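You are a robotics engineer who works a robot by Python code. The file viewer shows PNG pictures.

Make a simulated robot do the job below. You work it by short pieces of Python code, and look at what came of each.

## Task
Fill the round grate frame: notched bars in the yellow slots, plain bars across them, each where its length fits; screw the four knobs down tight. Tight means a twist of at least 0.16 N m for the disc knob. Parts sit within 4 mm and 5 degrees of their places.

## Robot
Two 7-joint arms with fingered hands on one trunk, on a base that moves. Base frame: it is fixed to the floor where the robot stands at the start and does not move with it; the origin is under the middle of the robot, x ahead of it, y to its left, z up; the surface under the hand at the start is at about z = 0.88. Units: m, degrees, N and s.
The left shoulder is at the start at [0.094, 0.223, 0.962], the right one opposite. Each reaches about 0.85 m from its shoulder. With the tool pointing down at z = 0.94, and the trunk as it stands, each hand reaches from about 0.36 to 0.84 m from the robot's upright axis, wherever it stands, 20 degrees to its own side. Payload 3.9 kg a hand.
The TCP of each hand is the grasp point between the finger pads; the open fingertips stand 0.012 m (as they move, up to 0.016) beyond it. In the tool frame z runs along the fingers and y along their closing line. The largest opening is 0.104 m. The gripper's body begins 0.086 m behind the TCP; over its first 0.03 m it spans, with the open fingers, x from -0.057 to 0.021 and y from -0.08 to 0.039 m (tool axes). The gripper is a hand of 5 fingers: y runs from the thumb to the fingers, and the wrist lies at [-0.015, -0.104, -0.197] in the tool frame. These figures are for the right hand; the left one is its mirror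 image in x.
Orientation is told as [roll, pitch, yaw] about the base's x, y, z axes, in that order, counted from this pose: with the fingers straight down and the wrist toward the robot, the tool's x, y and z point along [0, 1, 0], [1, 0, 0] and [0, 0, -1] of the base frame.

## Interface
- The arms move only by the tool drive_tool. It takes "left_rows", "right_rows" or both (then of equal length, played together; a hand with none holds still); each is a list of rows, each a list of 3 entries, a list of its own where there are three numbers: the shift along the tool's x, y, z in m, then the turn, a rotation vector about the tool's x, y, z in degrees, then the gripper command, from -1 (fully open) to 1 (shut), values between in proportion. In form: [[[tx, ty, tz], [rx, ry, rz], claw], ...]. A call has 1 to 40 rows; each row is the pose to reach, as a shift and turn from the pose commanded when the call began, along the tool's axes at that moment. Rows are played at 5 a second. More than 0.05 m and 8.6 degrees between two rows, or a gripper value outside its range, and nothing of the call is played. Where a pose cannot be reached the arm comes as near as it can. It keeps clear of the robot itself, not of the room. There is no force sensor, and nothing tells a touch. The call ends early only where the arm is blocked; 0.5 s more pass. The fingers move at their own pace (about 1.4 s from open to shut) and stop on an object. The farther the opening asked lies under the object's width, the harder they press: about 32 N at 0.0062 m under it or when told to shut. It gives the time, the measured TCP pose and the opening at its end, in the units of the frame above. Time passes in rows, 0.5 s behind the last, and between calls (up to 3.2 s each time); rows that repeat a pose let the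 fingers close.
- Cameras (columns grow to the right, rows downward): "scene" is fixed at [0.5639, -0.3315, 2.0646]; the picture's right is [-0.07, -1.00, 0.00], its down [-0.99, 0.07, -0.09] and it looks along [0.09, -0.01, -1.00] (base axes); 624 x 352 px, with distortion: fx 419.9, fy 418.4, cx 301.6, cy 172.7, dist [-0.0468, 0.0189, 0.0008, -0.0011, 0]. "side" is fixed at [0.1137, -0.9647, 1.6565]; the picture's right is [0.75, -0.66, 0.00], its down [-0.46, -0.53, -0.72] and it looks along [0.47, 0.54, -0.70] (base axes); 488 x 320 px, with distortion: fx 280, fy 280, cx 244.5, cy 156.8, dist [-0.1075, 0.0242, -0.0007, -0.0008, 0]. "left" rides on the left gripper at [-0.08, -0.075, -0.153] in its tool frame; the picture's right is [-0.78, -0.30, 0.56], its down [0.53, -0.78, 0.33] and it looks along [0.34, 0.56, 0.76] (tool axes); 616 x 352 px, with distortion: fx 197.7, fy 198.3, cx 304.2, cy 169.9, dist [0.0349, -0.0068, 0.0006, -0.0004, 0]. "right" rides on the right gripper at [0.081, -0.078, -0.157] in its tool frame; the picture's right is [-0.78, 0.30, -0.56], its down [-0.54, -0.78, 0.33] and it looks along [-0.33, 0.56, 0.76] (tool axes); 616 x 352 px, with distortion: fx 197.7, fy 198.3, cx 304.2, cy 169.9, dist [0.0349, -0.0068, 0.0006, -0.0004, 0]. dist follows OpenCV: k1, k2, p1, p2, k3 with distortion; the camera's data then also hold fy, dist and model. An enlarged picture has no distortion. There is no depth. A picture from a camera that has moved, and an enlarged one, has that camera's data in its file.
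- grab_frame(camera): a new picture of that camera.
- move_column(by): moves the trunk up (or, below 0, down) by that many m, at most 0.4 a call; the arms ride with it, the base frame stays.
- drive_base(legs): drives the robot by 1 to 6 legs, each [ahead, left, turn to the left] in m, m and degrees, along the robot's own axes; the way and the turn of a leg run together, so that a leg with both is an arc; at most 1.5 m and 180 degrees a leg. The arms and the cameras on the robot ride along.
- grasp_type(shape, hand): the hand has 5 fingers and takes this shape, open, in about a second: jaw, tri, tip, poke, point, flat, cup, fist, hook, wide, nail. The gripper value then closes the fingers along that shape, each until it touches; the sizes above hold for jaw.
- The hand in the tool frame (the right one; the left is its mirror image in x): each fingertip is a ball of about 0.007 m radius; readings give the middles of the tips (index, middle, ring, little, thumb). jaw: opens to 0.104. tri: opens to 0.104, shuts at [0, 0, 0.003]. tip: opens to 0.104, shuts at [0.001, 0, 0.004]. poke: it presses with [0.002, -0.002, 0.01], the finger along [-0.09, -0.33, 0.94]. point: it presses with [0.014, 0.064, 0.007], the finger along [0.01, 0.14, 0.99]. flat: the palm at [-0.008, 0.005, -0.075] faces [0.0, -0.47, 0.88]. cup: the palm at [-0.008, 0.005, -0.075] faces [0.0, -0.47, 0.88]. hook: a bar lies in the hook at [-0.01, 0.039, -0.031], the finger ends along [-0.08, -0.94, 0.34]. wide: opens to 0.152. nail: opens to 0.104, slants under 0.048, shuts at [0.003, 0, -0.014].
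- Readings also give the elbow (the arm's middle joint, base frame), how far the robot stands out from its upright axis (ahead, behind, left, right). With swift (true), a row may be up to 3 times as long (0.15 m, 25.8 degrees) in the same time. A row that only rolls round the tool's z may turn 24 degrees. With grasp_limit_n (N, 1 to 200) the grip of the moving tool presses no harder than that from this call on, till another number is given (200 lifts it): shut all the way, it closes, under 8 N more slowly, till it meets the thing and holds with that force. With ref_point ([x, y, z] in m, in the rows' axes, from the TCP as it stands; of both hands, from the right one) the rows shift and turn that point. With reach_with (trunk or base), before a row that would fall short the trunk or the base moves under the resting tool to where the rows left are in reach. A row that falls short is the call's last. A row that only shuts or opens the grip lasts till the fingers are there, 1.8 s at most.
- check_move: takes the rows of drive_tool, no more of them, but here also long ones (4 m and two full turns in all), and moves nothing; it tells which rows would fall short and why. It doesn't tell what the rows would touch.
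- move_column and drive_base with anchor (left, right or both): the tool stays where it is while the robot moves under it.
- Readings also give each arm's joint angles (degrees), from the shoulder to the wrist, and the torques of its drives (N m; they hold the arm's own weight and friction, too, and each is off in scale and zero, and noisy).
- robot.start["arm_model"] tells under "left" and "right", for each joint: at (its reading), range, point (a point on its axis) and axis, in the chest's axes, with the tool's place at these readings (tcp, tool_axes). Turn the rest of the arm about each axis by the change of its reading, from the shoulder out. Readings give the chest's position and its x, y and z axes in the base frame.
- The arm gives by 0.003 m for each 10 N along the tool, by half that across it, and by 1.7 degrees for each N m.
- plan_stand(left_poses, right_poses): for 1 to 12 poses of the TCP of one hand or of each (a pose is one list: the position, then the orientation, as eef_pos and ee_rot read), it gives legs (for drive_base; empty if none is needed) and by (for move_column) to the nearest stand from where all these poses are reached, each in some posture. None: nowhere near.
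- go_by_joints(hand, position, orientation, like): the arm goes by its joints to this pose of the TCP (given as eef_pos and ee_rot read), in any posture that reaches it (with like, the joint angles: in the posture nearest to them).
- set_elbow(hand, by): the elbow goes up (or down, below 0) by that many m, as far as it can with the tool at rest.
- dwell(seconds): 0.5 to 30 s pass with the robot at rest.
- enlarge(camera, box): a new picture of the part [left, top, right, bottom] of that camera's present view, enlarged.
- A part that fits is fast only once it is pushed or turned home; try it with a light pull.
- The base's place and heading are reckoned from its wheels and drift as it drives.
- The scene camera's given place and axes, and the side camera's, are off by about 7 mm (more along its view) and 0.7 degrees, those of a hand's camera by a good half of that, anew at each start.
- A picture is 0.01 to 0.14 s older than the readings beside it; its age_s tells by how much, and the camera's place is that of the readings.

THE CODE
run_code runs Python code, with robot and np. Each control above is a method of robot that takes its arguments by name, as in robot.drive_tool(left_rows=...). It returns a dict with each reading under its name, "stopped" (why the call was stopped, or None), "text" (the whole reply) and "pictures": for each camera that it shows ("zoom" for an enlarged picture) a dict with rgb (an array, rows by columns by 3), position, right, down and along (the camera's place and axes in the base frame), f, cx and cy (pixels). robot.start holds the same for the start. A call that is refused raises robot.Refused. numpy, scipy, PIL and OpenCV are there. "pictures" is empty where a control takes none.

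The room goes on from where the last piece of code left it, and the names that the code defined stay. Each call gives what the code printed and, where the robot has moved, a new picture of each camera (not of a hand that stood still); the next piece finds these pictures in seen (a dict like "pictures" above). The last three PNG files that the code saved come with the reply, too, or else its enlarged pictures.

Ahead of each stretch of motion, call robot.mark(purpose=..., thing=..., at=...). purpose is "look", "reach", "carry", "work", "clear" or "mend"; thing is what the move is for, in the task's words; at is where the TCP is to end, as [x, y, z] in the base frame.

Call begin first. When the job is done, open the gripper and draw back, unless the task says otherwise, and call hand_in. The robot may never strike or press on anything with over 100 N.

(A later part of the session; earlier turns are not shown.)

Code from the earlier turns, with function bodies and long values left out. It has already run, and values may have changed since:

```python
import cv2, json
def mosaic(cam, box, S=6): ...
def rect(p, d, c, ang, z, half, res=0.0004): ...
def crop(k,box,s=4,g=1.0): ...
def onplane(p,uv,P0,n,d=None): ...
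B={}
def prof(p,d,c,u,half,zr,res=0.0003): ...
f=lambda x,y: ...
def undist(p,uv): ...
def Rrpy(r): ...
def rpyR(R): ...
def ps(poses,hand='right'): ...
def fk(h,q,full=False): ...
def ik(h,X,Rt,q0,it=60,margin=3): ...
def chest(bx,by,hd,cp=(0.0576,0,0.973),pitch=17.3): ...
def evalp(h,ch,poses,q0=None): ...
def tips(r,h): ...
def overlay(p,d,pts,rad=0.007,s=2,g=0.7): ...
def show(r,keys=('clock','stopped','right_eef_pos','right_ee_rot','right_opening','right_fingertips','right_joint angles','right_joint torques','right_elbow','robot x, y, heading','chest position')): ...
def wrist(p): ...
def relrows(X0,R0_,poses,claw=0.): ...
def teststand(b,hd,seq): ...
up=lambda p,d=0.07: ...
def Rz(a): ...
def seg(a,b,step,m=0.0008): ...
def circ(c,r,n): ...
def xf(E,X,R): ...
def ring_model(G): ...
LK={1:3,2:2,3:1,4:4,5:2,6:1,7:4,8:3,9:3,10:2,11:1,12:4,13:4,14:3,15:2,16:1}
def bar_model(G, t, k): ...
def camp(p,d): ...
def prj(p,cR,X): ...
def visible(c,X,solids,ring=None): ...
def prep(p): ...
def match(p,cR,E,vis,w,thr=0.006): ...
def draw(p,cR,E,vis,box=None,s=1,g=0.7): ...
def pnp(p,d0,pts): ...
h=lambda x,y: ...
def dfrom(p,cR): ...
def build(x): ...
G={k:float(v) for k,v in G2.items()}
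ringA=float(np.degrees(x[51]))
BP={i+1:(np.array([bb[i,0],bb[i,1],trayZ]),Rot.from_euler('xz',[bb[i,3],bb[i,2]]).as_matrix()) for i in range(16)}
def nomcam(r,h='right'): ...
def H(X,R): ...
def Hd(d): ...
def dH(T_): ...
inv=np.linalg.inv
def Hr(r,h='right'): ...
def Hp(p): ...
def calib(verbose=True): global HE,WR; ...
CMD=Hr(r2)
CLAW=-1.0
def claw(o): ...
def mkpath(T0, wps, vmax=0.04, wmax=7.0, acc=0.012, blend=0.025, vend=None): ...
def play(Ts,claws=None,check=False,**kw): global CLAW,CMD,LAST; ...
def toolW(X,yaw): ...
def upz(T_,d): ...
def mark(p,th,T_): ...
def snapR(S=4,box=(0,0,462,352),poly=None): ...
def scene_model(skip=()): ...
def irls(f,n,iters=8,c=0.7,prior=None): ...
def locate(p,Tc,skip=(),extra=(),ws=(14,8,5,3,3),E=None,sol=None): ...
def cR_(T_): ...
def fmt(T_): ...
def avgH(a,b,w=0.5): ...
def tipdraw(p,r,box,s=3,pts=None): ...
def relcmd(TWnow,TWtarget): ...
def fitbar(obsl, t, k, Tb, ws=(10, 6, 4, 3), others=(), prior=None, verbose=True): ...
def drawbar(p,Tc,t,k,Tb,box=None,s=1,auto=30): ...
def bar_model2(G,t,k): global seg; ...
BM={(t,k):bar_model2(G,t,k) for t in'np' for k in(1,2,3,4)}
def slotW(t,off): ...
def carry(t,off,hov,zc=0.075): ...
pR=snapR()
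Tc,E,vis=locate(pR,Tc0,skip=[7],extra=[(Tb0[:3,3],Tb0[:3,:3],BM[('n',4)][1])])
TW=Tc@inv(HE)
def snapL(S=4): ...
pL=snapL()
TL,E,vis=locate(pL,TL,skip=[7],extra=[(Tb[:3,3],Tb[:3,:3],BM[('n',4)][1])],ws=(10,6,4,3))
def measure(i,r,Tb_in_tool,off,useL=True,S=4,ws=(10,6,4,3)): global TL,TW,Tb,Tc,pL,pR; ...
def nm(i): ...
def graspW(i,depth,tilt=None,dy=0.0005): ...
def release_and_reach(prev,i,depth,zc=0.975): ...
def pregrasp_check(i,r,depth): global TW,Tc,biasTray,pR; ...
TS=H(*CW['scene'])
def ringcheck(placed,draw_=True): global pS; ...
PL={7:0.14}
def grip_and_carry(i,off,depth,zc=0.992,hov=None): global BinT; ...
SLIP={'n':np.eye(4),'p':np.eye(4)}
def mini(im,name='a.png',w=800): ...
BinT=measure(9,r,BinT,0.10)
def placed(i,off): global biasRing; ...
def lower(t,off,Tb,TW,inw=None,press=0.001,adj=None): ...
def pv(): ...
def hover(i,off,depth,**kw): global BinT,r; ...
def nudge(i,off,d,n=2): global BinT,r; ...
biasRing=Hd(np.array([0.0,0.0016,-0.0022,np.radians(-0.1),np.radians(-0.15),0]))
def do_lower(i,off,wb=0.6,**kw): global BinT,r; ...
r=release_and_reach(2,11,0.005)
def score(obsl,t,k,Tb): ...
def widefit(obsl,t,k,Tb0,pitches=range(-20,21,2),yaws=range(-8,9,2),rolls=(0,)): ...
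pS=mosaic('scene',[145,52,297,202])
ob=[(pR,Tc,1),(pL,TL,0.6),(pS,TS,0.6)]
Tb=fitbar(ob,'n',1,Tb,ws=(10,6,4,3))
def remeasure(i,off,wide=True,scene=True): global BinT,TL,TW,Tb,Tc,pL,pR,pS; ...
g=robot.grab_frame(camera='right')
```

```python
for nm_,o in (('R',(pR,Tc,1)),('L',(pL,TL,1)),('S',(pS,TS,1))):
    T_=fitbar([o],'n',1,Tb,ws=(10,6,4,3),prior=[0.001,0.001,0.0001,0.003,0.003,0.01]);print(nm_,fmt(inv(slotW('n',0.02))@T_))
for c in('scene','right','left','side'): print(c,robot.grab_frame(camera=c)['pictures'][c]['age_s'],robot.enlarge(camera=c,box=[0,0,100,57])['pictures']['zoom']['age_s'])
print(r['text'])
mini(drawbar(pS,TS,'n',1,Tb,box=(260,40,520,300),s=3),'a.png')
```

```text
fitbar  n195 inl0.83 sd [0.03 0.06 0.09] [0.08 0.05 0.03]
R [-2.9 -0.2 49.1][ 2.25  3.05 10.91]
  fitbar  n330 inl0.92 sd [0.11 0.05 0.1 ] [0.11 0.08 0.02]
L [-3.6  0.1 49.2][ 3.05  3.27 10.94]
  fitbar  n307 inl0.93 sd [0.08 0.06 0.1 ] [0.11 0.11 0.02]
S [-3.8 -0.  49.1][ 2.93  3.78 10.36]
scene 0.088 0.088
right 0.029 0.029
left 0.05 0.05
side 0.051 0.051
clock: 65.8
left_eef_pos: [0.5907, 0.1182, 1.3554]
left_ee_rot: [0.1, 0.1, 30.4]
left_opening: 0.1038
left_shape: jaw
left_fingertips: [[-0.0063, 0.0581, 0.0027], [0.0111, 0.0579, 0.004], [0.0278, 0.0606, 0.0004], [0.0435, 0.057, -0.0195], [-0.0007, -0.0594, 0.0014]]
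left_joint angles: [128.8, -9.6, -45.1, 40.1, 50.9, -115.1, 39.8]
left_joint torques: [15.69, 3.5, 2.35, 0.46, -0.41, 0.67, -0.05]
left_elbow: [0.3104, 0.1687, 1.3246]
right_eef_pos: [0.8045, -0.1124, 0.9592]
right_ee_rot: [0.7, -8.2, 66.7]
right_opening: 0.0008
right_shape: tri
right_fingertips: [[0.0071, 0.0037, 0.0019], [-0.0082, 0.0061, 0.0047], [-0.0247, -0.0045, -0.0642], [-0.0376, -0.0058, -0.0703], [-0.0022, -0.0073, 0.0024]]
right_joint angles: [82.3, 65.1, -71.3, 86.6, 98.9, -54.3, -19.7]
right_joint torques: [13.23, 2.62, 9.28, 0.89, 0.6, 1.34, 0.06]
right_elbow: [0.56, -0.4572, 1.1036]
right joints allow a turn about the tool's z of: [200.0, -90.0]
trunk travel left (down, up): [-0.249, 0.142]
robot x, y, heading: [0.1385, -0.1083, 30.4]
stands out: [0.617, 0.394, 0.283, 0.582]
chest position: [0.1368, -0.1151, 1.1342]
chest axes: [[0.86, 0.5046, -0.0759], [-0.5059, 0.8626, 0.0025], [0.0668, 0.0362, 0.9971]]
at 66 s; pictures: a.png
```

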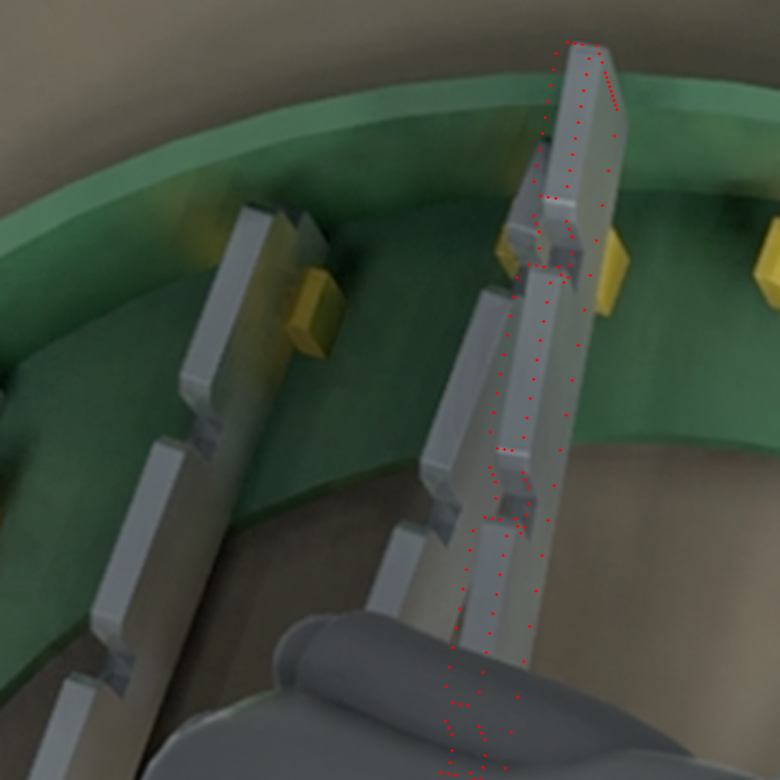

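```python
def quick(i,off,Tb0,yaws=range(-24,5,3),pitches=(-6,-3,0)):
    p=robot.enlarge(camera='right',box=[10,30,300,230])['pictures']['zoom'];prep(p)
    import io,contextlib
    with contextlib.redirect_stdout(io.StringIO()): T_=widefit([(p,Tc,0.7)],B[i]['t'],LK[i],Tb0,pitches=pitches,yaws=yaws)
    print('  vs slot',fmt(inv(slotW(B[i]['t'],off))@T_),'score',score([(p,Tc,1)],B[i]['t'],LK[i],T_));return T_,p
mark('carry',nm(11),CMD)
for k in range(2):
    r=robot.dwell(seconds=0.5);print(r['clock'],r['right_opening'],np.array(r['right_fingertips'])[[0,1,4]].tolist())
    T_,p_=quick(11,0.02,Tb)
mini(drawbar(p_,Tc,'n',1,T_,auto=60))
```

```text
66.3 0.0001 [[0.007, 0.0053, 0.0031], [-0.0091, 0.0061, 0.0026], [-0.0015, -0.0082, 0.0024]]
  vs slot [-1.3 -0.9 49.5][ 0.75 -1.6   2.1 ] score 205
66.8 0.0008 [[0.006, 0.005, 0.0027], [-0.0091, 0.0061, 0.0026], [-0.0015, -0.0082, 0.0024]]
  vs slot [-1.  -0.6 49.3][ 0.96 -2.48  0.99] score 211
at 67 s; pictures: scene, side, a.png
```

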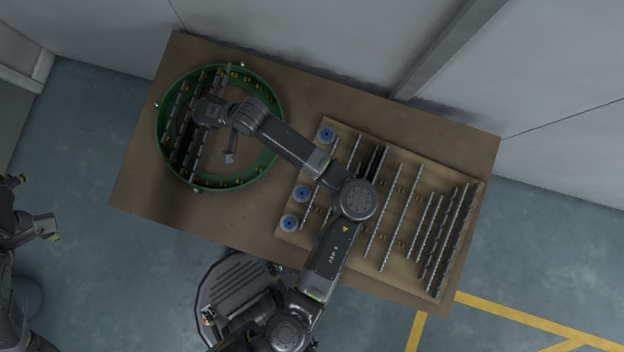

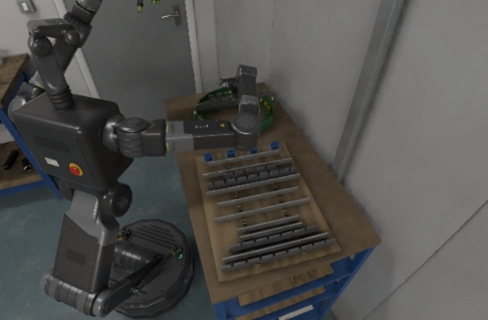

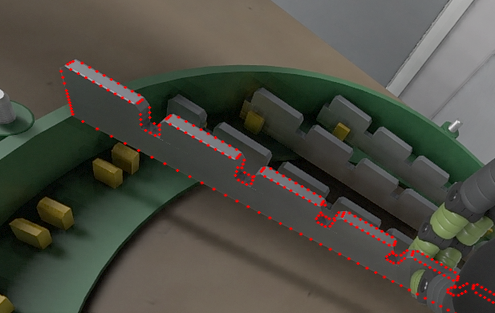

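```python
for k in range(2):
    r=robot.dwell(seconds=0.6);print(r['clock'],r['right_opening'],np.array(r['right_fingertips'])[[0,1,4]].tolist())
    T_,p_=quick(11,0.02,T_,yaws=range(-12,13,3),pitches=(-3,0,3))
Tb=T_;remeasure(11,0.02,wide=False)
for nm_,o in (('R',(pR,Tc,1)),('L',(pL,TL,1)),('S',(pS,TS,1))):
    T_=fitbar([o],'n',1,Tb,ws=(10,6,4,3),prior=[0.001,0.001,0.0001,0.003,0.003,0.01]);print(nm_,fmt(inv(slotW('n',0.02))@T_))
```

```text
67.4 0.0008 [[0.006, 0.005, 0.0027], [-0.0091, 0.0061, 0.0026], [-0.0015, -0.0082, 0.0024]]
  vs slot [-1.2 -0.6 49.5][ 0.91 -1.89  1.15] score 206
68.0 0.0008 [[0.006, 0.005, 0.0027], [-0.0091, 0.0061, 0.0026], [-0.0015, -0.0082, 0.0024]]
  vs slot [-1.  -0.7 49.5][ 0.94 -2.31  1.06] score 208
  locate n 744 inl 0.78 med 0.46
  locate n 1367 inl 0.82 med 0.32
  fitbar  n219 inl0.80 n294 inl0.83 n304 inl0.92 sd [0.03 0.04 0.06] [0.08 0.03 0.01]
bar vs slot [-0.9  0.  48.8][ 1.22 -1.82  1.36]
bar in tool [-2.2769 -2.9337 25.9811] [0. 0. 0.][ 7.07 -2.28 -1.17] bias [ 2.7  1.3 -2.3][ 0.02 -0.11 -0.05]
  fitbar  n218 inl0.84 sd [0.04 0.06 0.08] [0.09 0.05 0.03]
R [-0.7  0.  48.7][ 0.94 -1.91  1.31]
  fitbar  n309 inl0.87 sd [0.11 0.06 0.1 ] [0.12 0.09 0.02]
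L [-1.1 -1.2 48.8][-0.79 -1.89  1.32]
  fitbar  n304 inl0.91 sd [0.07 0.06 0.1 ] [0.11 0.13 0.03]
S [-0.8  0.2 48.8][ 1.4  -1.77  1.38]
at 68 s; pictures: scene, side, a.png
```

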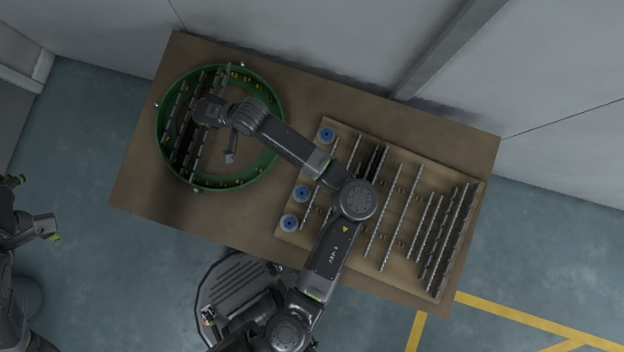

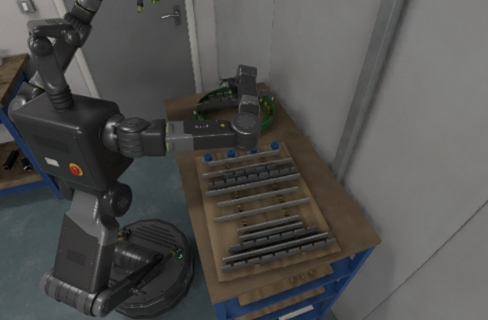

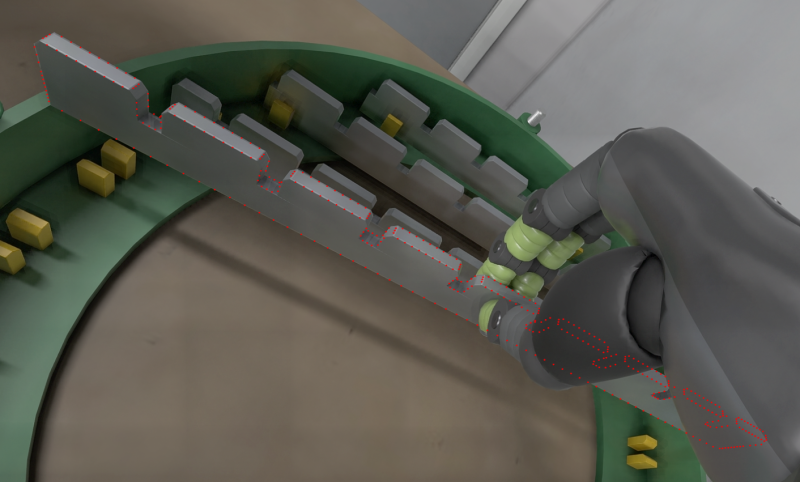

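```python
def approach(i,off,z,wb=0.5,n=4,adj=(0,0)):
    global r,BinT
    t=B[i]['t'];TWe=WR@CMD@avgH(inv(WR@CMD)@TW,biasRing,wb)
    T_=upz(slotW(t,off),z);T_[:3,3]+=Rz(ringA)@np.r_[adj,0];Tt=relcmd(TWe,T_@inv(BinT))
    path=[avgH(CMD,Tt,s) for s in (1-np.cos(np.pi*(np.arange(n)+1)/n))/2]
    mark('carry',nm(i),Tt);r=play(path)
    BinT=measure(i,r,BinT,off,useL=False);print('bias',fmt(inv(WR@CMD)@TW));mini(drawbar(pR,Tc,t,LK[i],Tb,auto=60))
approach(11,0.02,0.043)
```

```text
t 69.1 n 4 stop None err [ 2.3  3.1 -2. ] [-0.17 -0.23 -0.13] open 0.0008 q [82, 64, -72, 85, 99, -55, -18] elb z 1.1041
  locate n 738 inl 0.76 med 0.43
dev tool [-1.2 -0.8  0.3][-0.07 -0.16  0.01]
  fitbar  n219 inl0.81 sd [0.04 0.07 0.11] [0.1  0.05 0.03]
slip [-0.1 -0.1  0. ][-0.18  0.37 -0.17]
bar vs slot [ 0.4  0.9 42.5][ 0.01  0.09 -0.11]
bias [ 1.1  2.2 -1.7][-0.24 -0.39 -0.12]
at 69 s; pictures: scene, right, side, a.png
```

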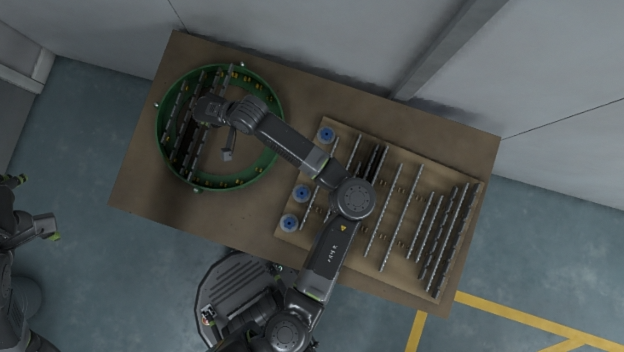

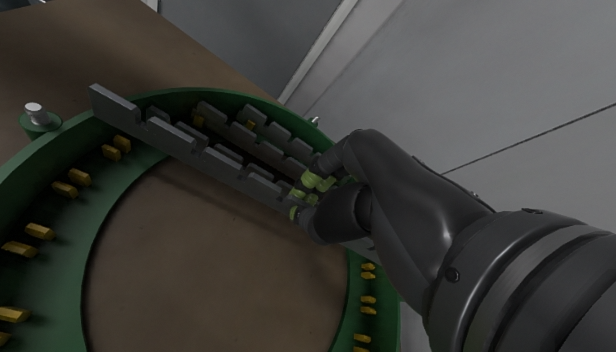

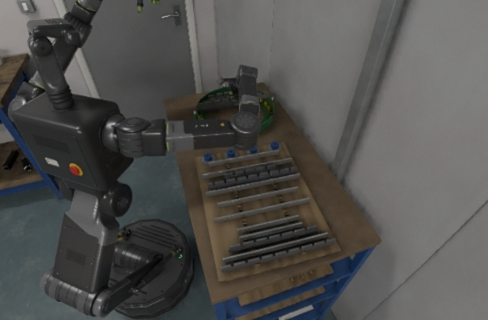

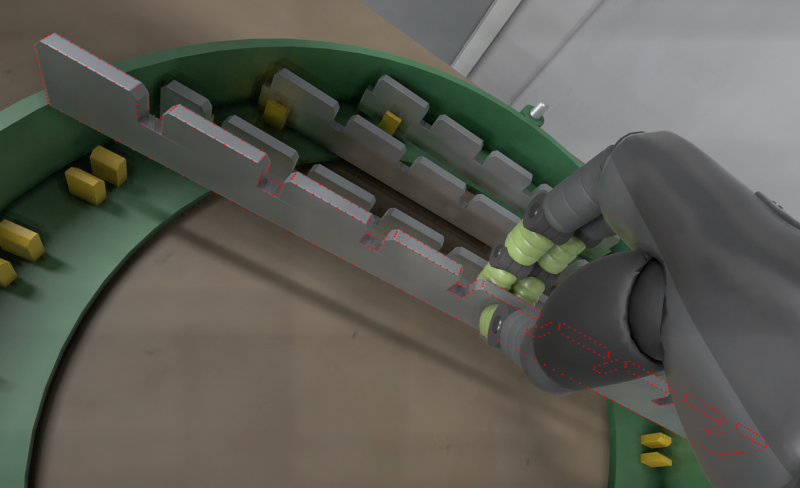

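```python
_lower0=lower
def lower(t,off,Tb,TW,**kw):
    p=_lower0(t,off,Tb,TW,**kw);z0=CMD[2,3]
    return [T_ for T_ in p if T_[2,3]<z0-0.0005]
do_lower(11,0.02,wb=0.1,adj=[0.0,0.0])
```

```text
t 71.2 n 8 stop None err [ 1.3  1.5 -3.4] [-0.27 -0.13 -0.01] open 0.0 q [77, 64, -72, 85, 99, -50, -21] elb z 1.0916
  locate n 690 inl 0.74 med 0.44
dev tool [-0.6  0.3  0.5][-0.02 -0.13  0.07]
  fitbar  n219 inl0.86 sd [0.04 0.07 0.12] [0.1  0.05 0.03]
slip [-0.1  0.5  0.1][ 2.03 -0.06  0.19]
bar vs slot [-0.  -0.1  0.2][2.08 0.07 0.02]
bar in tool [-2.1226 -2.5206 25.944 ] [0. 0. 0.][ 5.23 -1.96 -1.2 ] bias [ 0.6  1.8 -2.9][-0.29 -0.25  0.06]
at 71 s; pictures: scene, right, side, a.png
```

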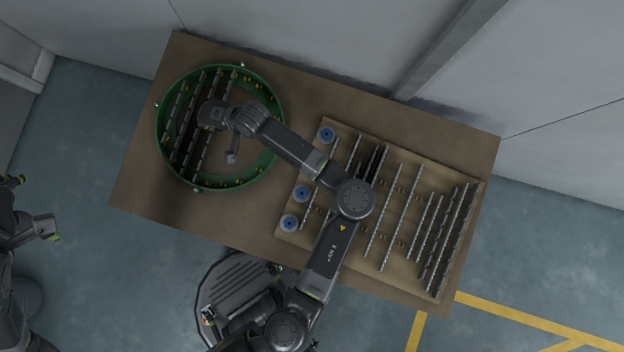

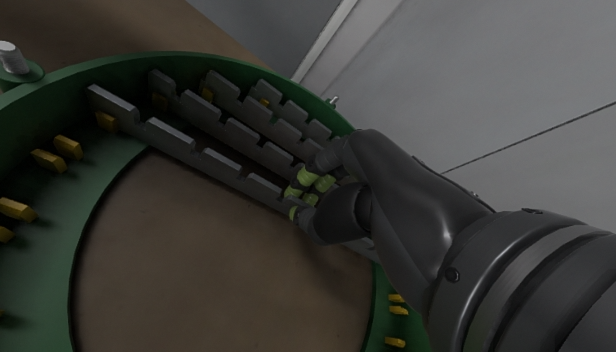

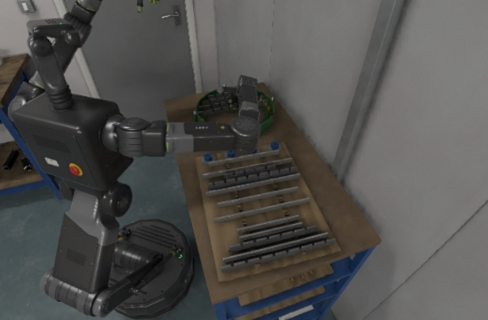

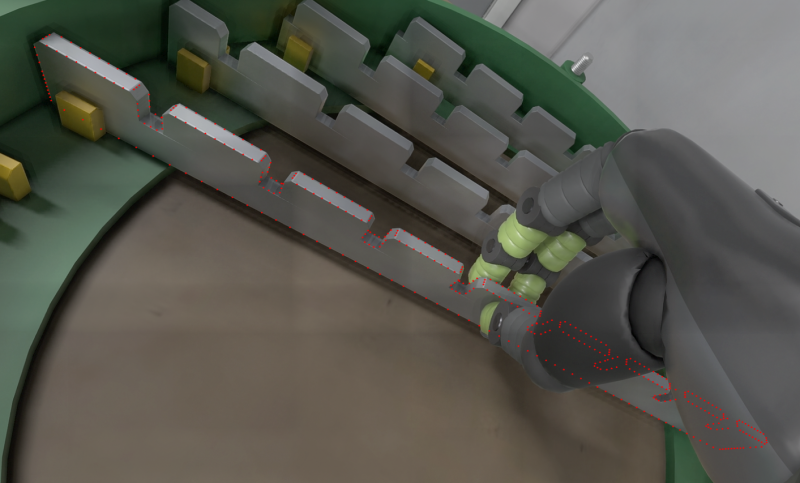

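```python
placed(11,0.02)
biasRing=Hd(np.array([0.0006,0.0018,-0.0022,np.radians(-0.15),np.radians(-0.2),0]))
biasTray=Hd(np.array([0.003,0.0003,-0.0003,np.radians(-0.1),np.radians(-0.2),np.radians(-0.15)]))
r=release_and_reach(11,16,0.005)
pregrasp_check(16,r,0.005);ringcheck(PL,False);pv()
```

```text
t 72.5 n 1 stop None err [ 1.3  0.6 -2.2] [-0.17 -0.13 -0.  ] open 0.0147 q [77, 64, -72, 85, 99, -50, -21] elb z 1.0916
t 78.4 n 24 stop None err [ 3.5  2.3 -1.7] [-0.38 -0.17  0.05] open 0.0153 q [97, 131, -94, 44, 129, -107, -114] elb z 1.1213
  locate n 3041 inl 0.82 med 0.5
tool vs target [-0.9 -0.  -0.6][-0.24 -0.07  0.21] tips [[0.0088, 0.0134, 0.0039], [-0.0078, 0.0139, 0.004], [-0.0001, -0.0154, 0.0033]]
bias [ 2.1  0.3 -0.9][-0.34 -0.27  0.06]
  fitbar  n231 inl0.85 sd [0.04 0.08 0.12] [0.13 0.06 0.03]
bar moved [ 0.  -0.4  0.2][-0.65 -0.12 -0.1 ]
ring moved [0.1 0.  0. ][0.   0.   0.01] inl 0.93
7 n 0.14 [ 0.4  0.5 -0. ][-0.09  0.    0.01]
9 n 0.1 [ 0.6  0.6 -0. ][-0.1   0.    0.01]
2 n 0.06 [ 0.1  0.2 -0. ][-0.15  0.    0.15]
11 n 0.02 [ 0.2 -0.1 -0. ][-0.03  0.    0.01]
at 78 s; pictures: scene, right, side, a.png
```

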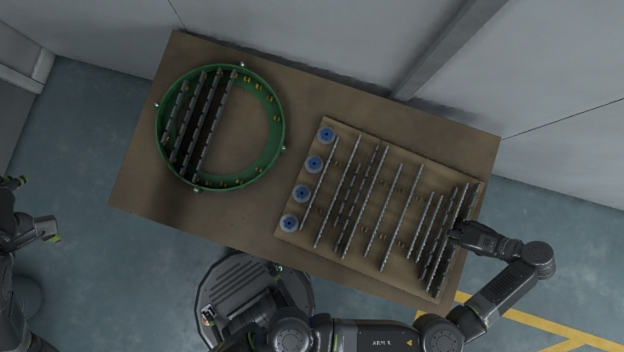

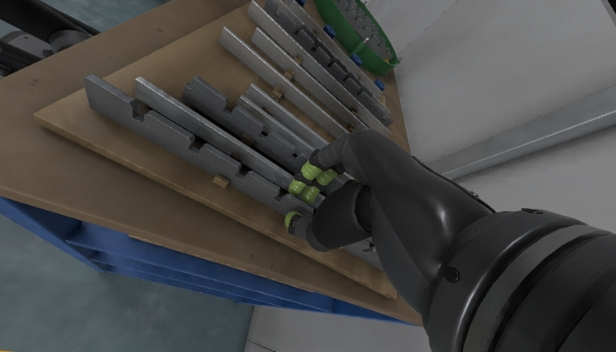

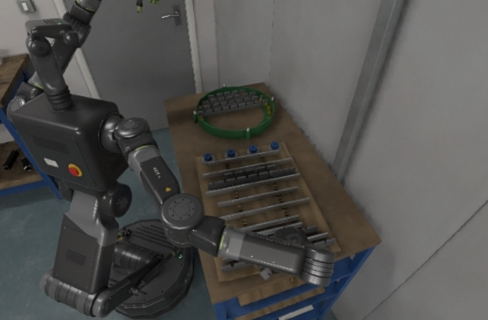

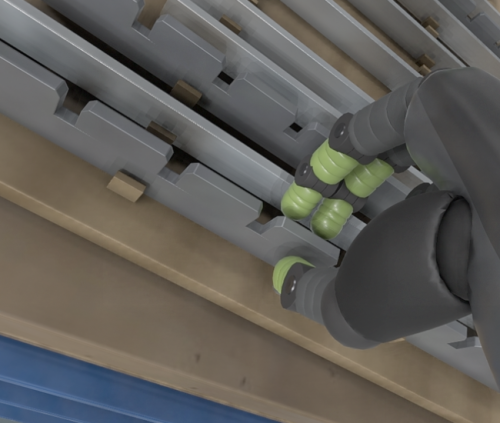

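```python
VM,AC=0.034,0.007
def grip_and_carry(i,off,depth,zc=1.0,hov=None):
    global BinT
    t=B[i]['t'];Gw=graspW(i,depth);Tg=relcmd(TW,Gw)
    BinT=inv(Gw)@H(BP[i][0],Rz(np.degrees(np.arctan2(BP[i][1][1,0],BP[i][1][0,0]))))@SLIP[t]
    if hov is None: hov=0.049 if t=='n' else 0.032
    Th=inv(WR)@upz(slotW(t,off),hov)@inv(BinT)@inv(biasRing)
    T1=Tg.copy();T1[2,3]=zc;T2=Th.copy();T2[2,3]=zc
    path=mkpath(Tg,[T1,T2,Th],blend=[(0.035,0.06),(0.05,0.025)],vmax=VM,acc=AC,wmax=5.5)
    tx=robot.check_move(right_rows=relrows(CMD[:3,3],CMD[:3,:3],[(T_[:3,3],T_[:3,:3]) for T_ in [Tg]+path]))['text']
    if not tx.startswith('every row'): raise Exception(tx)
    mark('reach',nm(i),Tg)
    if np.linalg.norm(Tg[:3,3]-CMD[:3,3])>0.0008: play([Tg,Tg],[CLAW,1.0])
    else: play([CMD.copy()],1.0)
    mark('carry',nm(i),Th)
    return play(path)
hover(16,-0.02,0.005,hov=0.058);show(r,('right_fingertips',))
```

```text
t 79.7 n 2 stop None err [ 4.6  0.3 -1.1] [-0.02  0.17  0.16] open 0.0007 q [97, 132, -94, 45, 129, -107, -114] elb z 1.1222
t 86.4 n 28 stop None err [ 0.1  0.7 -1.9] [-0.13 -0.08  0.24] open 0.0 q [77, 71, -64, 91, 100, -57, -21] elb z 1.0996
  locate n 884 inl 0.78 med 0.4
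dev tool [-0.4  0.9  0.5][-0.03 -0.14 -0.01]
  fitbar  n110 inl0.46 sd [0.05 0.13 0.15] [0.2  0.07 0.05]
  locate n 1793 inl 0.88 med 0.24
  R only [ 1.8 -0.1 59.9][0.81 0.77 0.22]
  fitbar  n108 inl0.49 n170 inl0.51 sd [0.05 0.07 0.1 ] [0.15 0.06 0.02]
slip [ 0.8 -0.1  2.3][0.66 0.96 0.44]
bar vs slot [ 1.8 -0.1 59.5][0.67 0.97 0.21]
bar in tool [-1.2121 -3.0338 23.329 ] [0. 0. 0.][ 7.74  0.48 -0.1 ] bias [-0.3  1.6 -1.4][-0.16 -0.22  0.23]
right_fingertips [[0.0073, 0.0058, 0.0026], [-0.0086, 0.0046, 0.0052], [-0.0255, -0.0041, -0.0658], [-0.0376, -0.006, -0.0712], [-0.0016, -0.0079, 0.0019]]
at 86 s; pictures: scene, right, side, a.png
```

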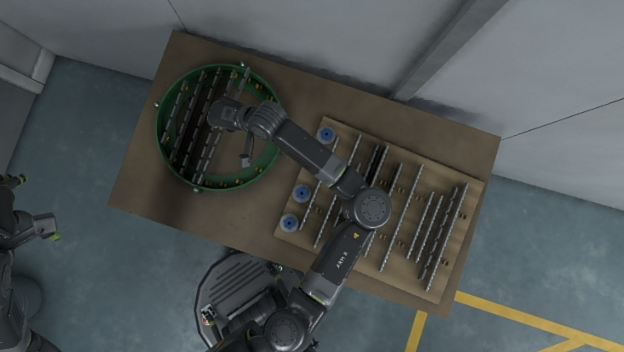

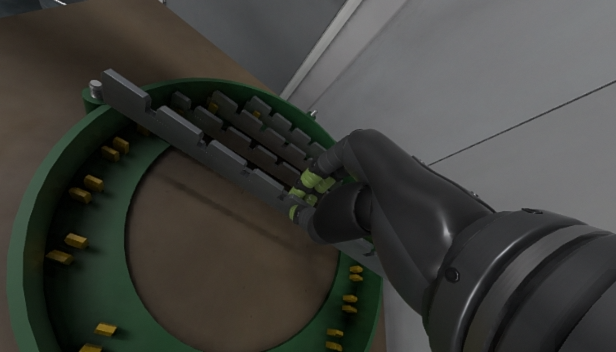

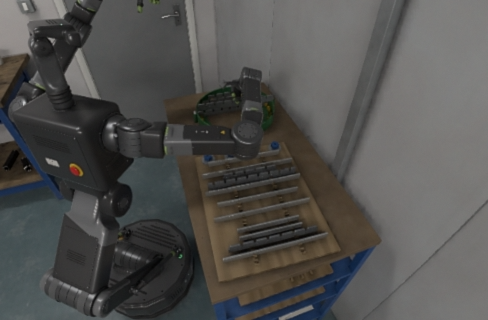

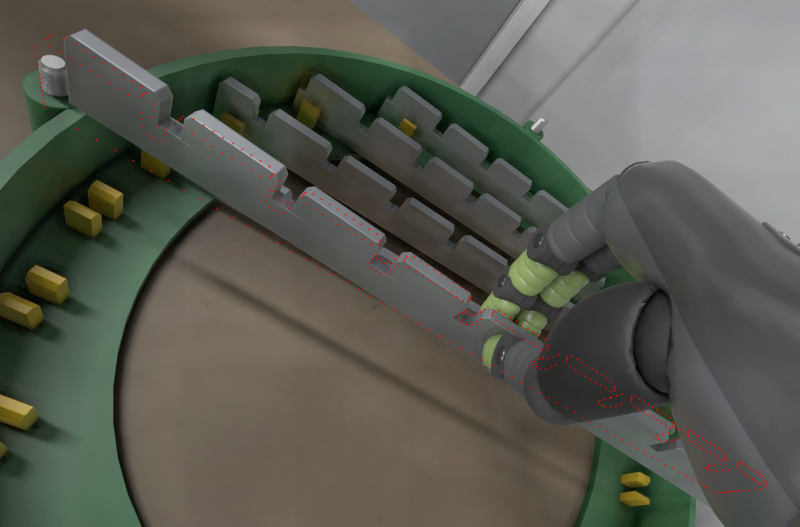

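```python
import io,contextlib
def robust(i,off,Tb0,fresh=False):
    global pS,Tb,BinT
    t,k=B[i]['t'],LK[i]
    pS=mosaic('scene',[145,52,297,202]);prep(pS);ob=[(pR,Tc,1),(pL,TL,0.6),(pS,TS,0.6)]
    with contextlib.redirect_stdout(io.StringIO()): Tb=widefit(ob,t,k,Tb0,pitches=(-4,-2,0,2,4),yaws=range(-10,11,2))
    oth=scene_model([i])[1];Tb=fitbar(ob,t,k,Tb,ws=(8,5,3),others=oth);BinT=inv(TW)@Tb
    s=''
    for nm_,o in zip('RLS',ob):
        T_=fitbar([o],t,k,Tb,ws=(8,5,3),prior=[0.001,0.001,0.0001,0.003,0.003,0.01],verbose=False,others=oth);s+=' '+nm_+str(np.round(np.degrees(dH(inv(slotW(t,off))@T_)[4:]),2))
    print('per camera pitch,yaw',s);print('bar vs slot',fmt(inv(slotW(t,off))@Tb))
    print('bar in tool',BinT[:3,3]*1e3,fmt(H(np.zeros(3),BinT[:3,:3]@np.diag([-1,1,-1]))),'bias',fmt(inv(WR@CMD)@TW))
    mini(drawbar(pR,Tc,t,k,Tb,auto=60))
def look(i,off,r):
    global pR,pL,Tc,TL,TW
    Tb0=WR@Hr(r)@BinT;ex=[(Tb0[:3,3],Tb0[:3,:3],BM[(B[i]['t'],LK[i])][1])]
    pR=snapR();Tc,_,_=locate(pR,WR@Hr(r)@HE,skip=[i],extra=ex,ws=(10,6,4,3));TW=Tc@inv(HE);print('dev tool',fmt(inv(WR@Hr(r))@TW))
    pL=snapL();TL,_,_=locate(pL,TL,skip=[i],extra=ex,ws=(8,5,3))
    robust(i,off,TW@BinT)
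def hover(i,off,depth,**kw):
    global r
    r=grip_and_carry(i,off,depth,**kw);print(np.array(r['right_fingertips'])[[0,1,4]].tolist());look(i,off,r)
robust(16,-0.02,Tb)
```

```text
fitbar  n239 inl0.77 n299 inl0.70 n287 inl0.51 sd [0.03 0.04 0.05] [0.08 0.03 0.01]
per camera pitch,yaw  R[ 1.26 -2.41] L[ 1.08 -2.31] S[ 1.42 -2.75]
bar vs slot [ 2.1 -0.2 56.8][-0.2   1.24 -2.46]
bar in tool [-1.5701 -3.4956 26.0009] [0. 0. 0.][8.59 0.55 2.6 ] bias [-0.3  1.6 -1.4][-0.16 -0.22  0.23]
at 86 s; pictures: a.png
```

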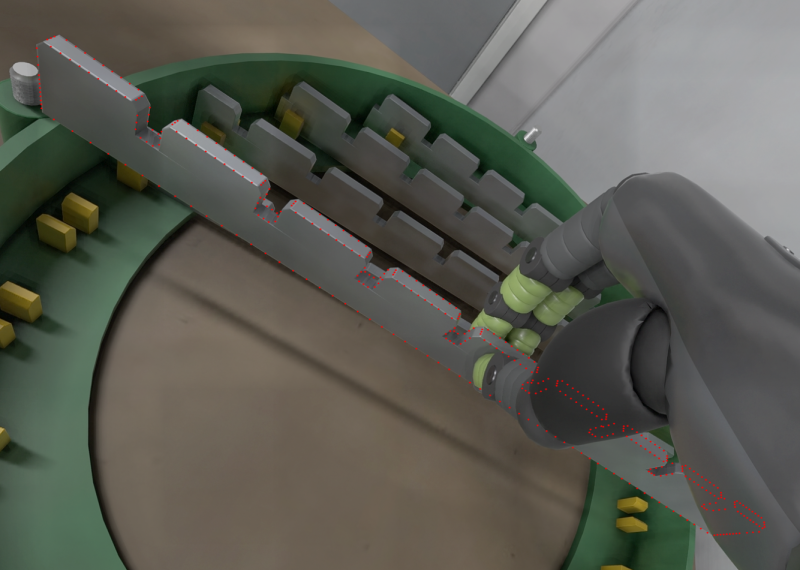

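```python
def approach(i,off,z,wb=0.5,n=4,adj=(0,0),settle=0,Buse=None):
    global r,BinT
    t=B[i]['t'];TWe=WR@CMD@avgH(inv(WR@CMD)@TW,biasRing,wb)
    T_=upz(slotW(t,off),z);T_[:3,3]+=Rz(ringA)@np.r_[adj,0];Tt=relcmd(TWe,T_@inv(BinT if Buse is None else Buse))
    path=[avgH(CMD,Tt,s) for s in (1-np.cos(np.pi*(np.arange(n)+1)/n))/2]+[Tt]*settle
    mark('carry',nm(i),Tt);r=play(path);look(i,off,r)
Bu=BinT@Hd(np.r_[0,0,0,0,np.radians(-1.0),np.radians(1.8)])
approach(16,-0.02,0.046,n=5,settle=1,Buse=Bu)
```

```text
t 87.8 n 6 stop None err [ 1.1  1.1 -2.4] [ 0.07 -0.03  0.23] open 0.0 q [76, 71, -64, 92, 100, -55, -22] elb z 1.0994
  locate n 896 inl 0.78 med 0.39
dev tool [-1.   0.4  0.8][-0.13 -0.23  0.05]
  locate n 1801 inl 0.89 med 0.25
  fitbar  n236 inl0.73 n294 inl0.88 n311 inl0.95 sd [0.03 0.04 0.05] [0.07 0.03 0.01]
per camera pitch,yaw  R[ 1.15 -0.56] L[ 0.99 -0.5 ] S[ 1.3  -0.42]
bar vs slot [ 0.1  0.  45.4][ 0.19  1.2  -0.49]
bar in tool [-1.6017 -3.2227 26.3363] [0. 0. 0.][8.31 0.89 1.14] bias [ 0.   1.5 -1.6][-0.06 -0.26  0.27]
at 88 s; pictures: scene, right, side, a.png
```

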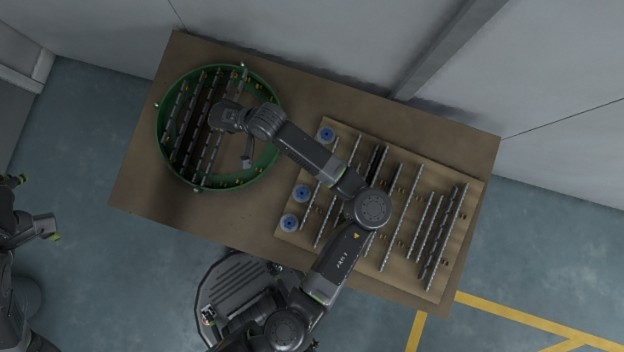

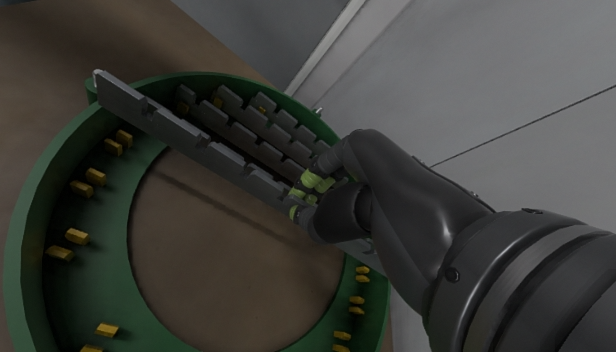

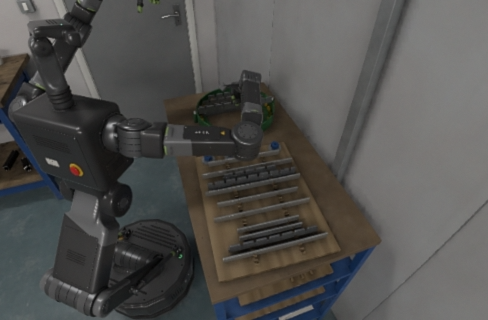

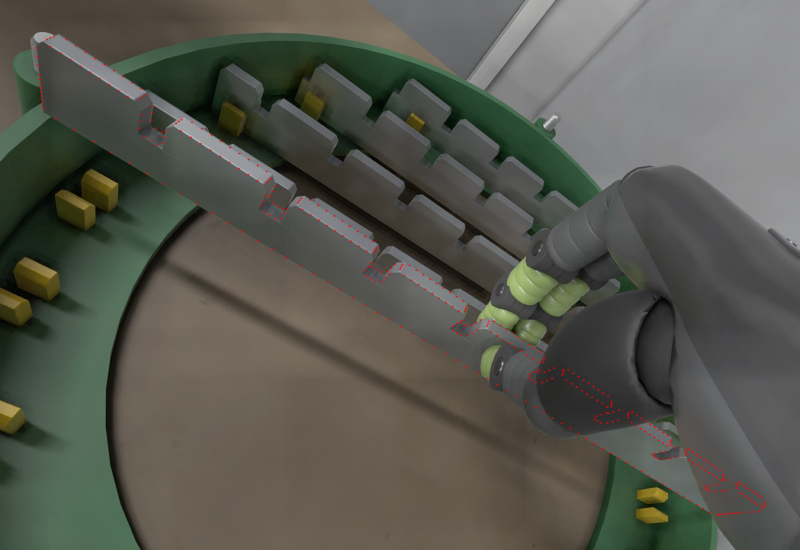

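```python
do_lower(16,-0.02,wb=0.2,adj=[0.0002,0.0])
```

```text
t 89.6 n 8 stop None err [ 0.7  3.  -3.2] [-0.15  0.17  0.34] open 0.0 q [70, 71, -66, 92, 99, -49, -25] elb z 1.0891
  locate n 935 inl 0.72 med 0.46
dev tool [-0.5 -0.5  0.8][ 0.   -0.16 -0.11]
  fitbar  n229 inl0.83 sd [0.04 0.07 0.09] [0.11 0.04 0.03]
slip [ 0.4 -0.5  0.4][-0.86 -0.24 -0.02]
bar vs slot [0.2 0.3 0.2][-0.79  0.01  0.01]
bar in tool [-2.0046 -3.7187 25.9008] [0. 0. 0.][9.17 0.66 1.13] bias [ 0.2  2.5 -2.4][-0.15  0.    0.23]
at 90 s; pictures: scene, right, side, a.png
```

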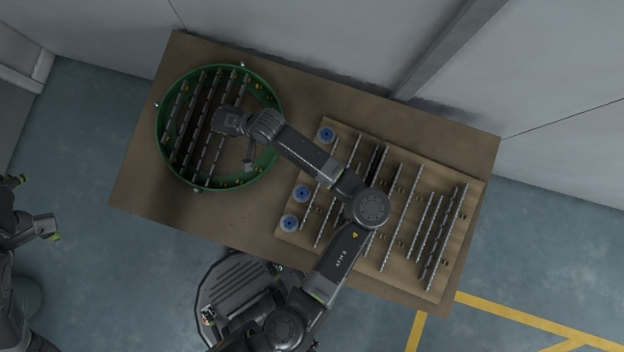

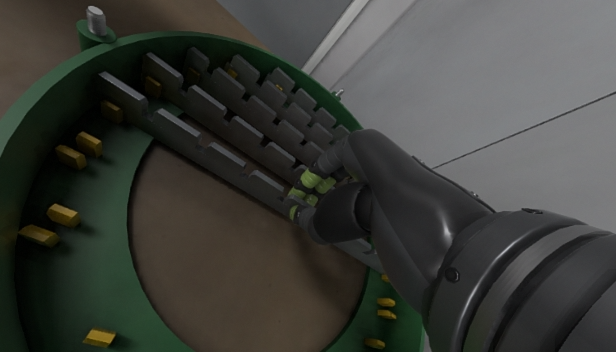

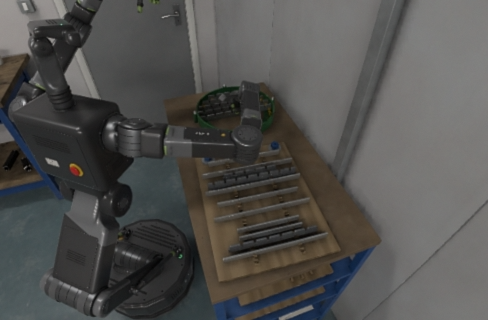

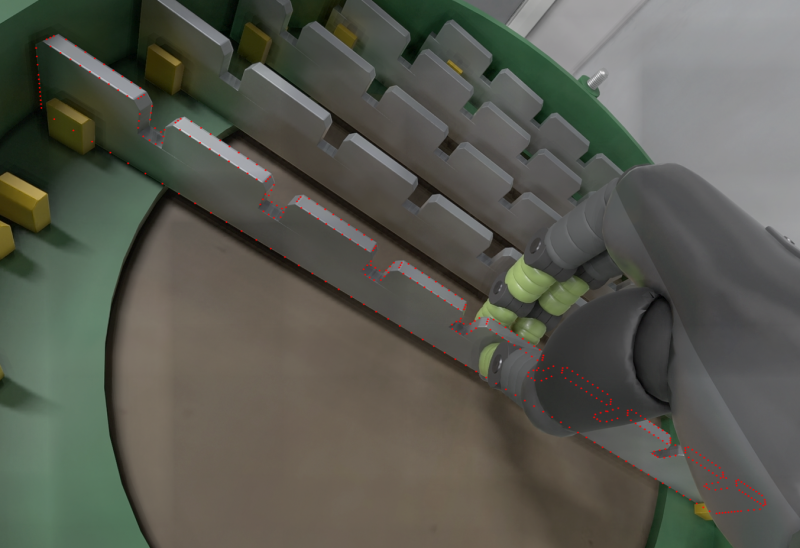

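```python
placed(16,-0.02)
pL6=mosaic('left',[500,90,616,200]);prep(pL6)
def tprof(p,Tcam,TW,x0,yr=(-0.07,0.07),zr=(-0.07,0.02),res=0.0002):
    ys=np.arange(*yr,res);zs=np.arange(*zr,res)
    Xt=np.stack([np.full((len(zs),len(ys)),x0),ys[None,:]+0*zs[:,None],zs[:,None]+0*ys[None,:]],-1)
    uv=prj(p,cR_(Tcam),Xt@TW[:3,:3].T+TW[:3,3]).astype(np.float32)
    im=cv2.remap((255*(p['rgb']/255.)**0.6).astype(np.uint8),uv[...,0],uv[...,1],cv2.INTER_LINEAR)
    for y in np.arange(-0.06,0.061,0.01): cv2.line(im,(int((y-yr[0])/res),0),(int((y-yr[0])/res),im.shape[0]),(255,0,0) if abs(y)<1e-6 else (255,255,0),1)
    for z in np.arange(-0.06,0.021,0.01): cv2.line(im,(0,int((z-zr[0])/res)),(im.shape[1],int((z-zr[0])/res)),(255,0,0) if abs(z)<1e-6 else (255,255,0),1)
    return im
print('left cam in tool',(inv(TW)@TL)[:3,3])
mini(tprof(pL6,TL,TW,0.009),'a.png');mini(tprof(pR,Tc,TW,0.009),'b.png')
pSd=mosaic('side',[215,75,296,135]);mini((255*(pSd['rgb']/255.)**0.6).astype(np.uint8),'c.png')
```

```text
left cam in tool [ 0.264   0.1398 -0.5922]
at 90 s; pictures: a.png, b.png, c.png
```

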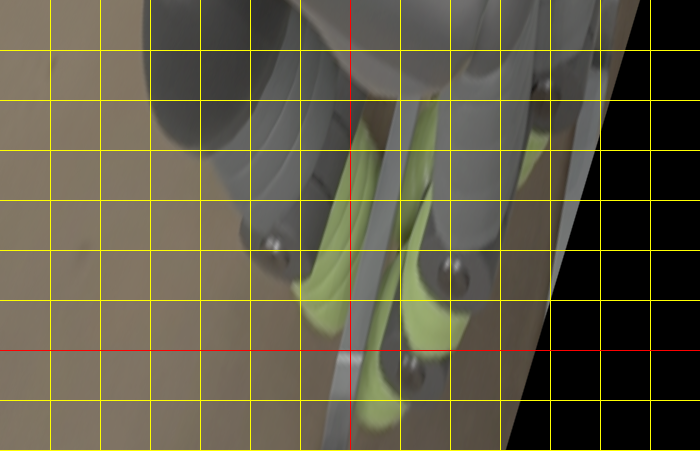

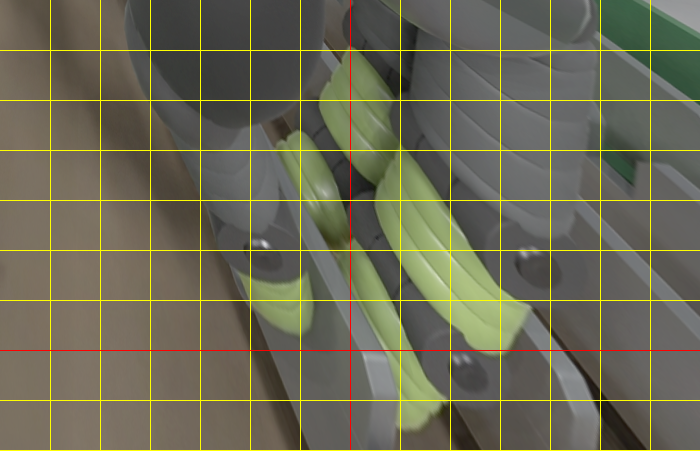

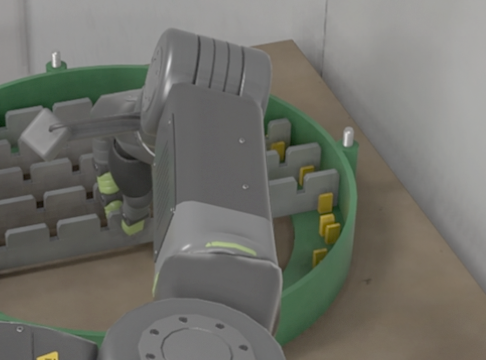

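```python
def release_and_reach(prev,i,depth,zc=0.975,above=0.018,o_rel=0.012,o_app=None,tilt=None,dy=0.0005):
    global GW
    GW=graspW(i,depth,tilt,dy);Tg=inv(WR)@upz(GW,above)@inv(biasTray)
    T1=CMD.copy();T1[2,3]=zc;T2=Tg.copy();T2[2,3]=zc
    path=mkpath(CMD,[T1,T2,Tg],blend=[(0.035,0.06),(0.07,0.03)],vmax=0.042,acc=0.011)
    t=robot.check_move(right_rows=relrows(CMD[:3,3],CMD[:3,:3],[(T_[:3,3],T_[:3,:3]) for T_ in path]))['text']
    if not t.startswith('every row'): raise Exception(t)
    mark('clear',nm(prev),CMD);play([CMD.copy()],claw(o_rel))
    cl=[CLAW]*len(path) if o_app is None else [CLAW]*5+[claw(o_app)]*(len(path)-5)
    mark('reach',nm(i),Tg);return play(path,cl)
def pregrasp_check(i,r):
    global pR,Tc,TW
    pR=snapR(3);Tc,E,vis=locate(pR,WR@Hr(r)@HE,ws=(8,5,3,2.5));TW=Tc@inv(HE)
    print('tool vs target',fmt(inv(H(GW[:3,3],graspW(i,0,0)[:3,:3]))@TW),'tips',np.array(r['right_fingertips'])[[0,1,4]].tolist())
    print('bias',fmt(inv(WR@CMD)@TW))
    Tb=fitbar([(pR,Tc,1)],B[i]['t'],LK[i],H(*BP[i]),ws=(5,3),others=scene_model([i])[1]);print('bar moved',fmt(inv(H(*BP[i]))@Tb));pv()
def grip_and_carry(i,off,depth,zc=1.0,hov=None,settle=0):
    global BinT
    t=B[i]['t'];Tg=relcmd(TW,GW)
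    BinT=inv(GW)@H(BP[i][0],Rz(np.degrees(np.arctan2(BP[i][1][1,0],BP[i][1][0,0]))))@SLIP[t]
    if hov is None: hov=0.049 if t=='n' else 0.032
    Th=inv(WR)@upz(slotW(t,off),hov)@inv(BinT)@inv(biasRing)
    T1=Tg.copy();T1[2,3]=zc;T2=Th.copy();T2[2,3]=zc
    path=mkpath(Tg,[T1,T2,Th],blend=[(0.035,0.06),(0.05,0.025)],vmax=VM,acc=AC,wmax=5.5)+[Th]*settle
    tx=robot.check_move(right_rows=relrows(CMD[:3,3],CMD[:3,:3],[(T_[:3,3],T_[:3,:3]) for T_ in [Tg]+path]))['text']
    if not tx.startswith('every row'): raise Exception(tx)
    mark('reach',nm(i),Tg)
    dz=CMD[2,3]-Tg[2,3];dn=[upz(Tg,dz*s) for s in(0.75,0.4,0.12,0)]
    play(dn+[Tg],[CLAW]*4+[1.0])
    mark('carry',nm(i),Th)
    return play(path)
biasTray=Hd(np.array([0.001,0.0012,-0.001,np.radians(-0.1),np.radians(-0.15),np.radians(-0.1)]))
r=release_and_reach(16,4,0.004,o_rel=0.011,tilt=4,dy=0.001)
pregrasp_check(4,r)
```

```text
t 91.1 n 1 stop None err [ 2.1  0.9 -2.8] [-0.05  0.07  0.34] open 0.0126 q [70, 71, -66, 92, 99, -49, -25] elb z 1.0891
t 95.2 n 15 stop None err [ 0.8  0.9 -0.8] [-0.38 -0.01  0.09] open 0.0131 q [82, 131, -88, 111, 133, -58, -66] elb z 1.1729
  locate n 2919 inl 0.86 med 0.46
tool vs target [ -0.6  -0.3 -16.5][-4.16 -0.02  0.17] tips [[0.0089, 0.0125, 0.0034], [-0.0087, 0.0128, 0.0047], [-0.0001, -0.0126, 0.0019]]
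bias [0.4 0.8 0.5][-0.26 -0.17  0.07]
  fitbar  n160 inl0.86 sd [0.07 0.1  0.19] [0.17 0.12 0.06]
bar moved [ 0.1 -0.4 -0.1][-0.89 -0.12 -0.12]
at 95 s; pictures: scene, right, side, a.png
```

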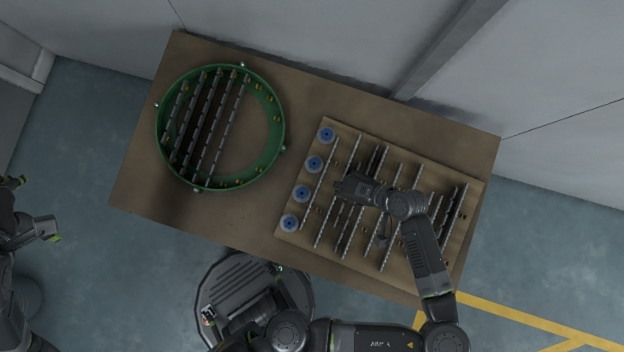

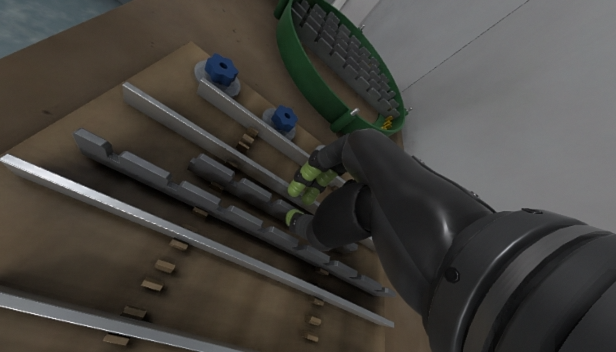

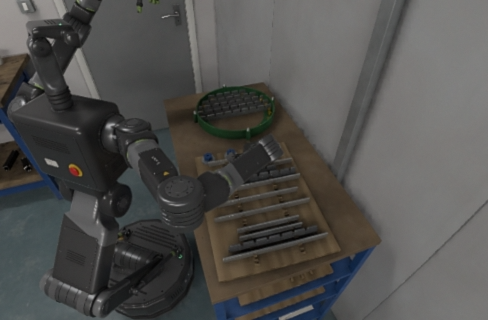

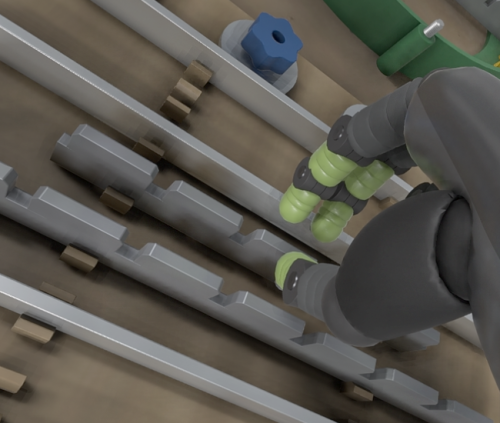

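```python
hover(4,-0.14,0.004)
```

```text
t 97.6 n 5 stop None err [ 1.6  1.7 -0.2] [-0.54 -0.14  0.27] open 0.0001 q [82, 131, -91, 111, 132, -56, -68] elb z 1.1683
t 101.5 n 15 stop None err [-0.9  0.9 -2.1] [ 0.17 -0.16  0.16] open 0.0 q [65, 90, -57, 100, 113, -55, -33] elb z 1.1313
[[0.0077, 0.005, 0.0038], [-0.0079, 0.0053, 0.0037], [-0.0014, -0.008, 0.0022]]
  locate n 1420 inl 0.76 med 0.39
dev tool [-1.  -0.1  0.2][-0.07 -0.15 -0.04]
  locate n 2198 inl 0.86 med 0.3
  fitbar  n153 inl0.89 n19 inl0.95 n146 inl0.78 sd [0.04 0.05 0.09] [0.11 0.06 0.03]
per camera pitch,yaw  R[ 0.68 -0.18] L[ 0.67 -0.09] S[ 0.69 -0.  ]
bar vs slot [ 2.6 -1.4 47.5][-1.52  0.67 -0.16]
bar in tool [-0.4522 -3.495  27.7442] [0. 0. 0.][7.66 0.26 0.36] bias [-1.9  0.8 -1.9][ 0.1  -0.31  0.12]
at 102 s; pictures: scene, right, side, a.png
```

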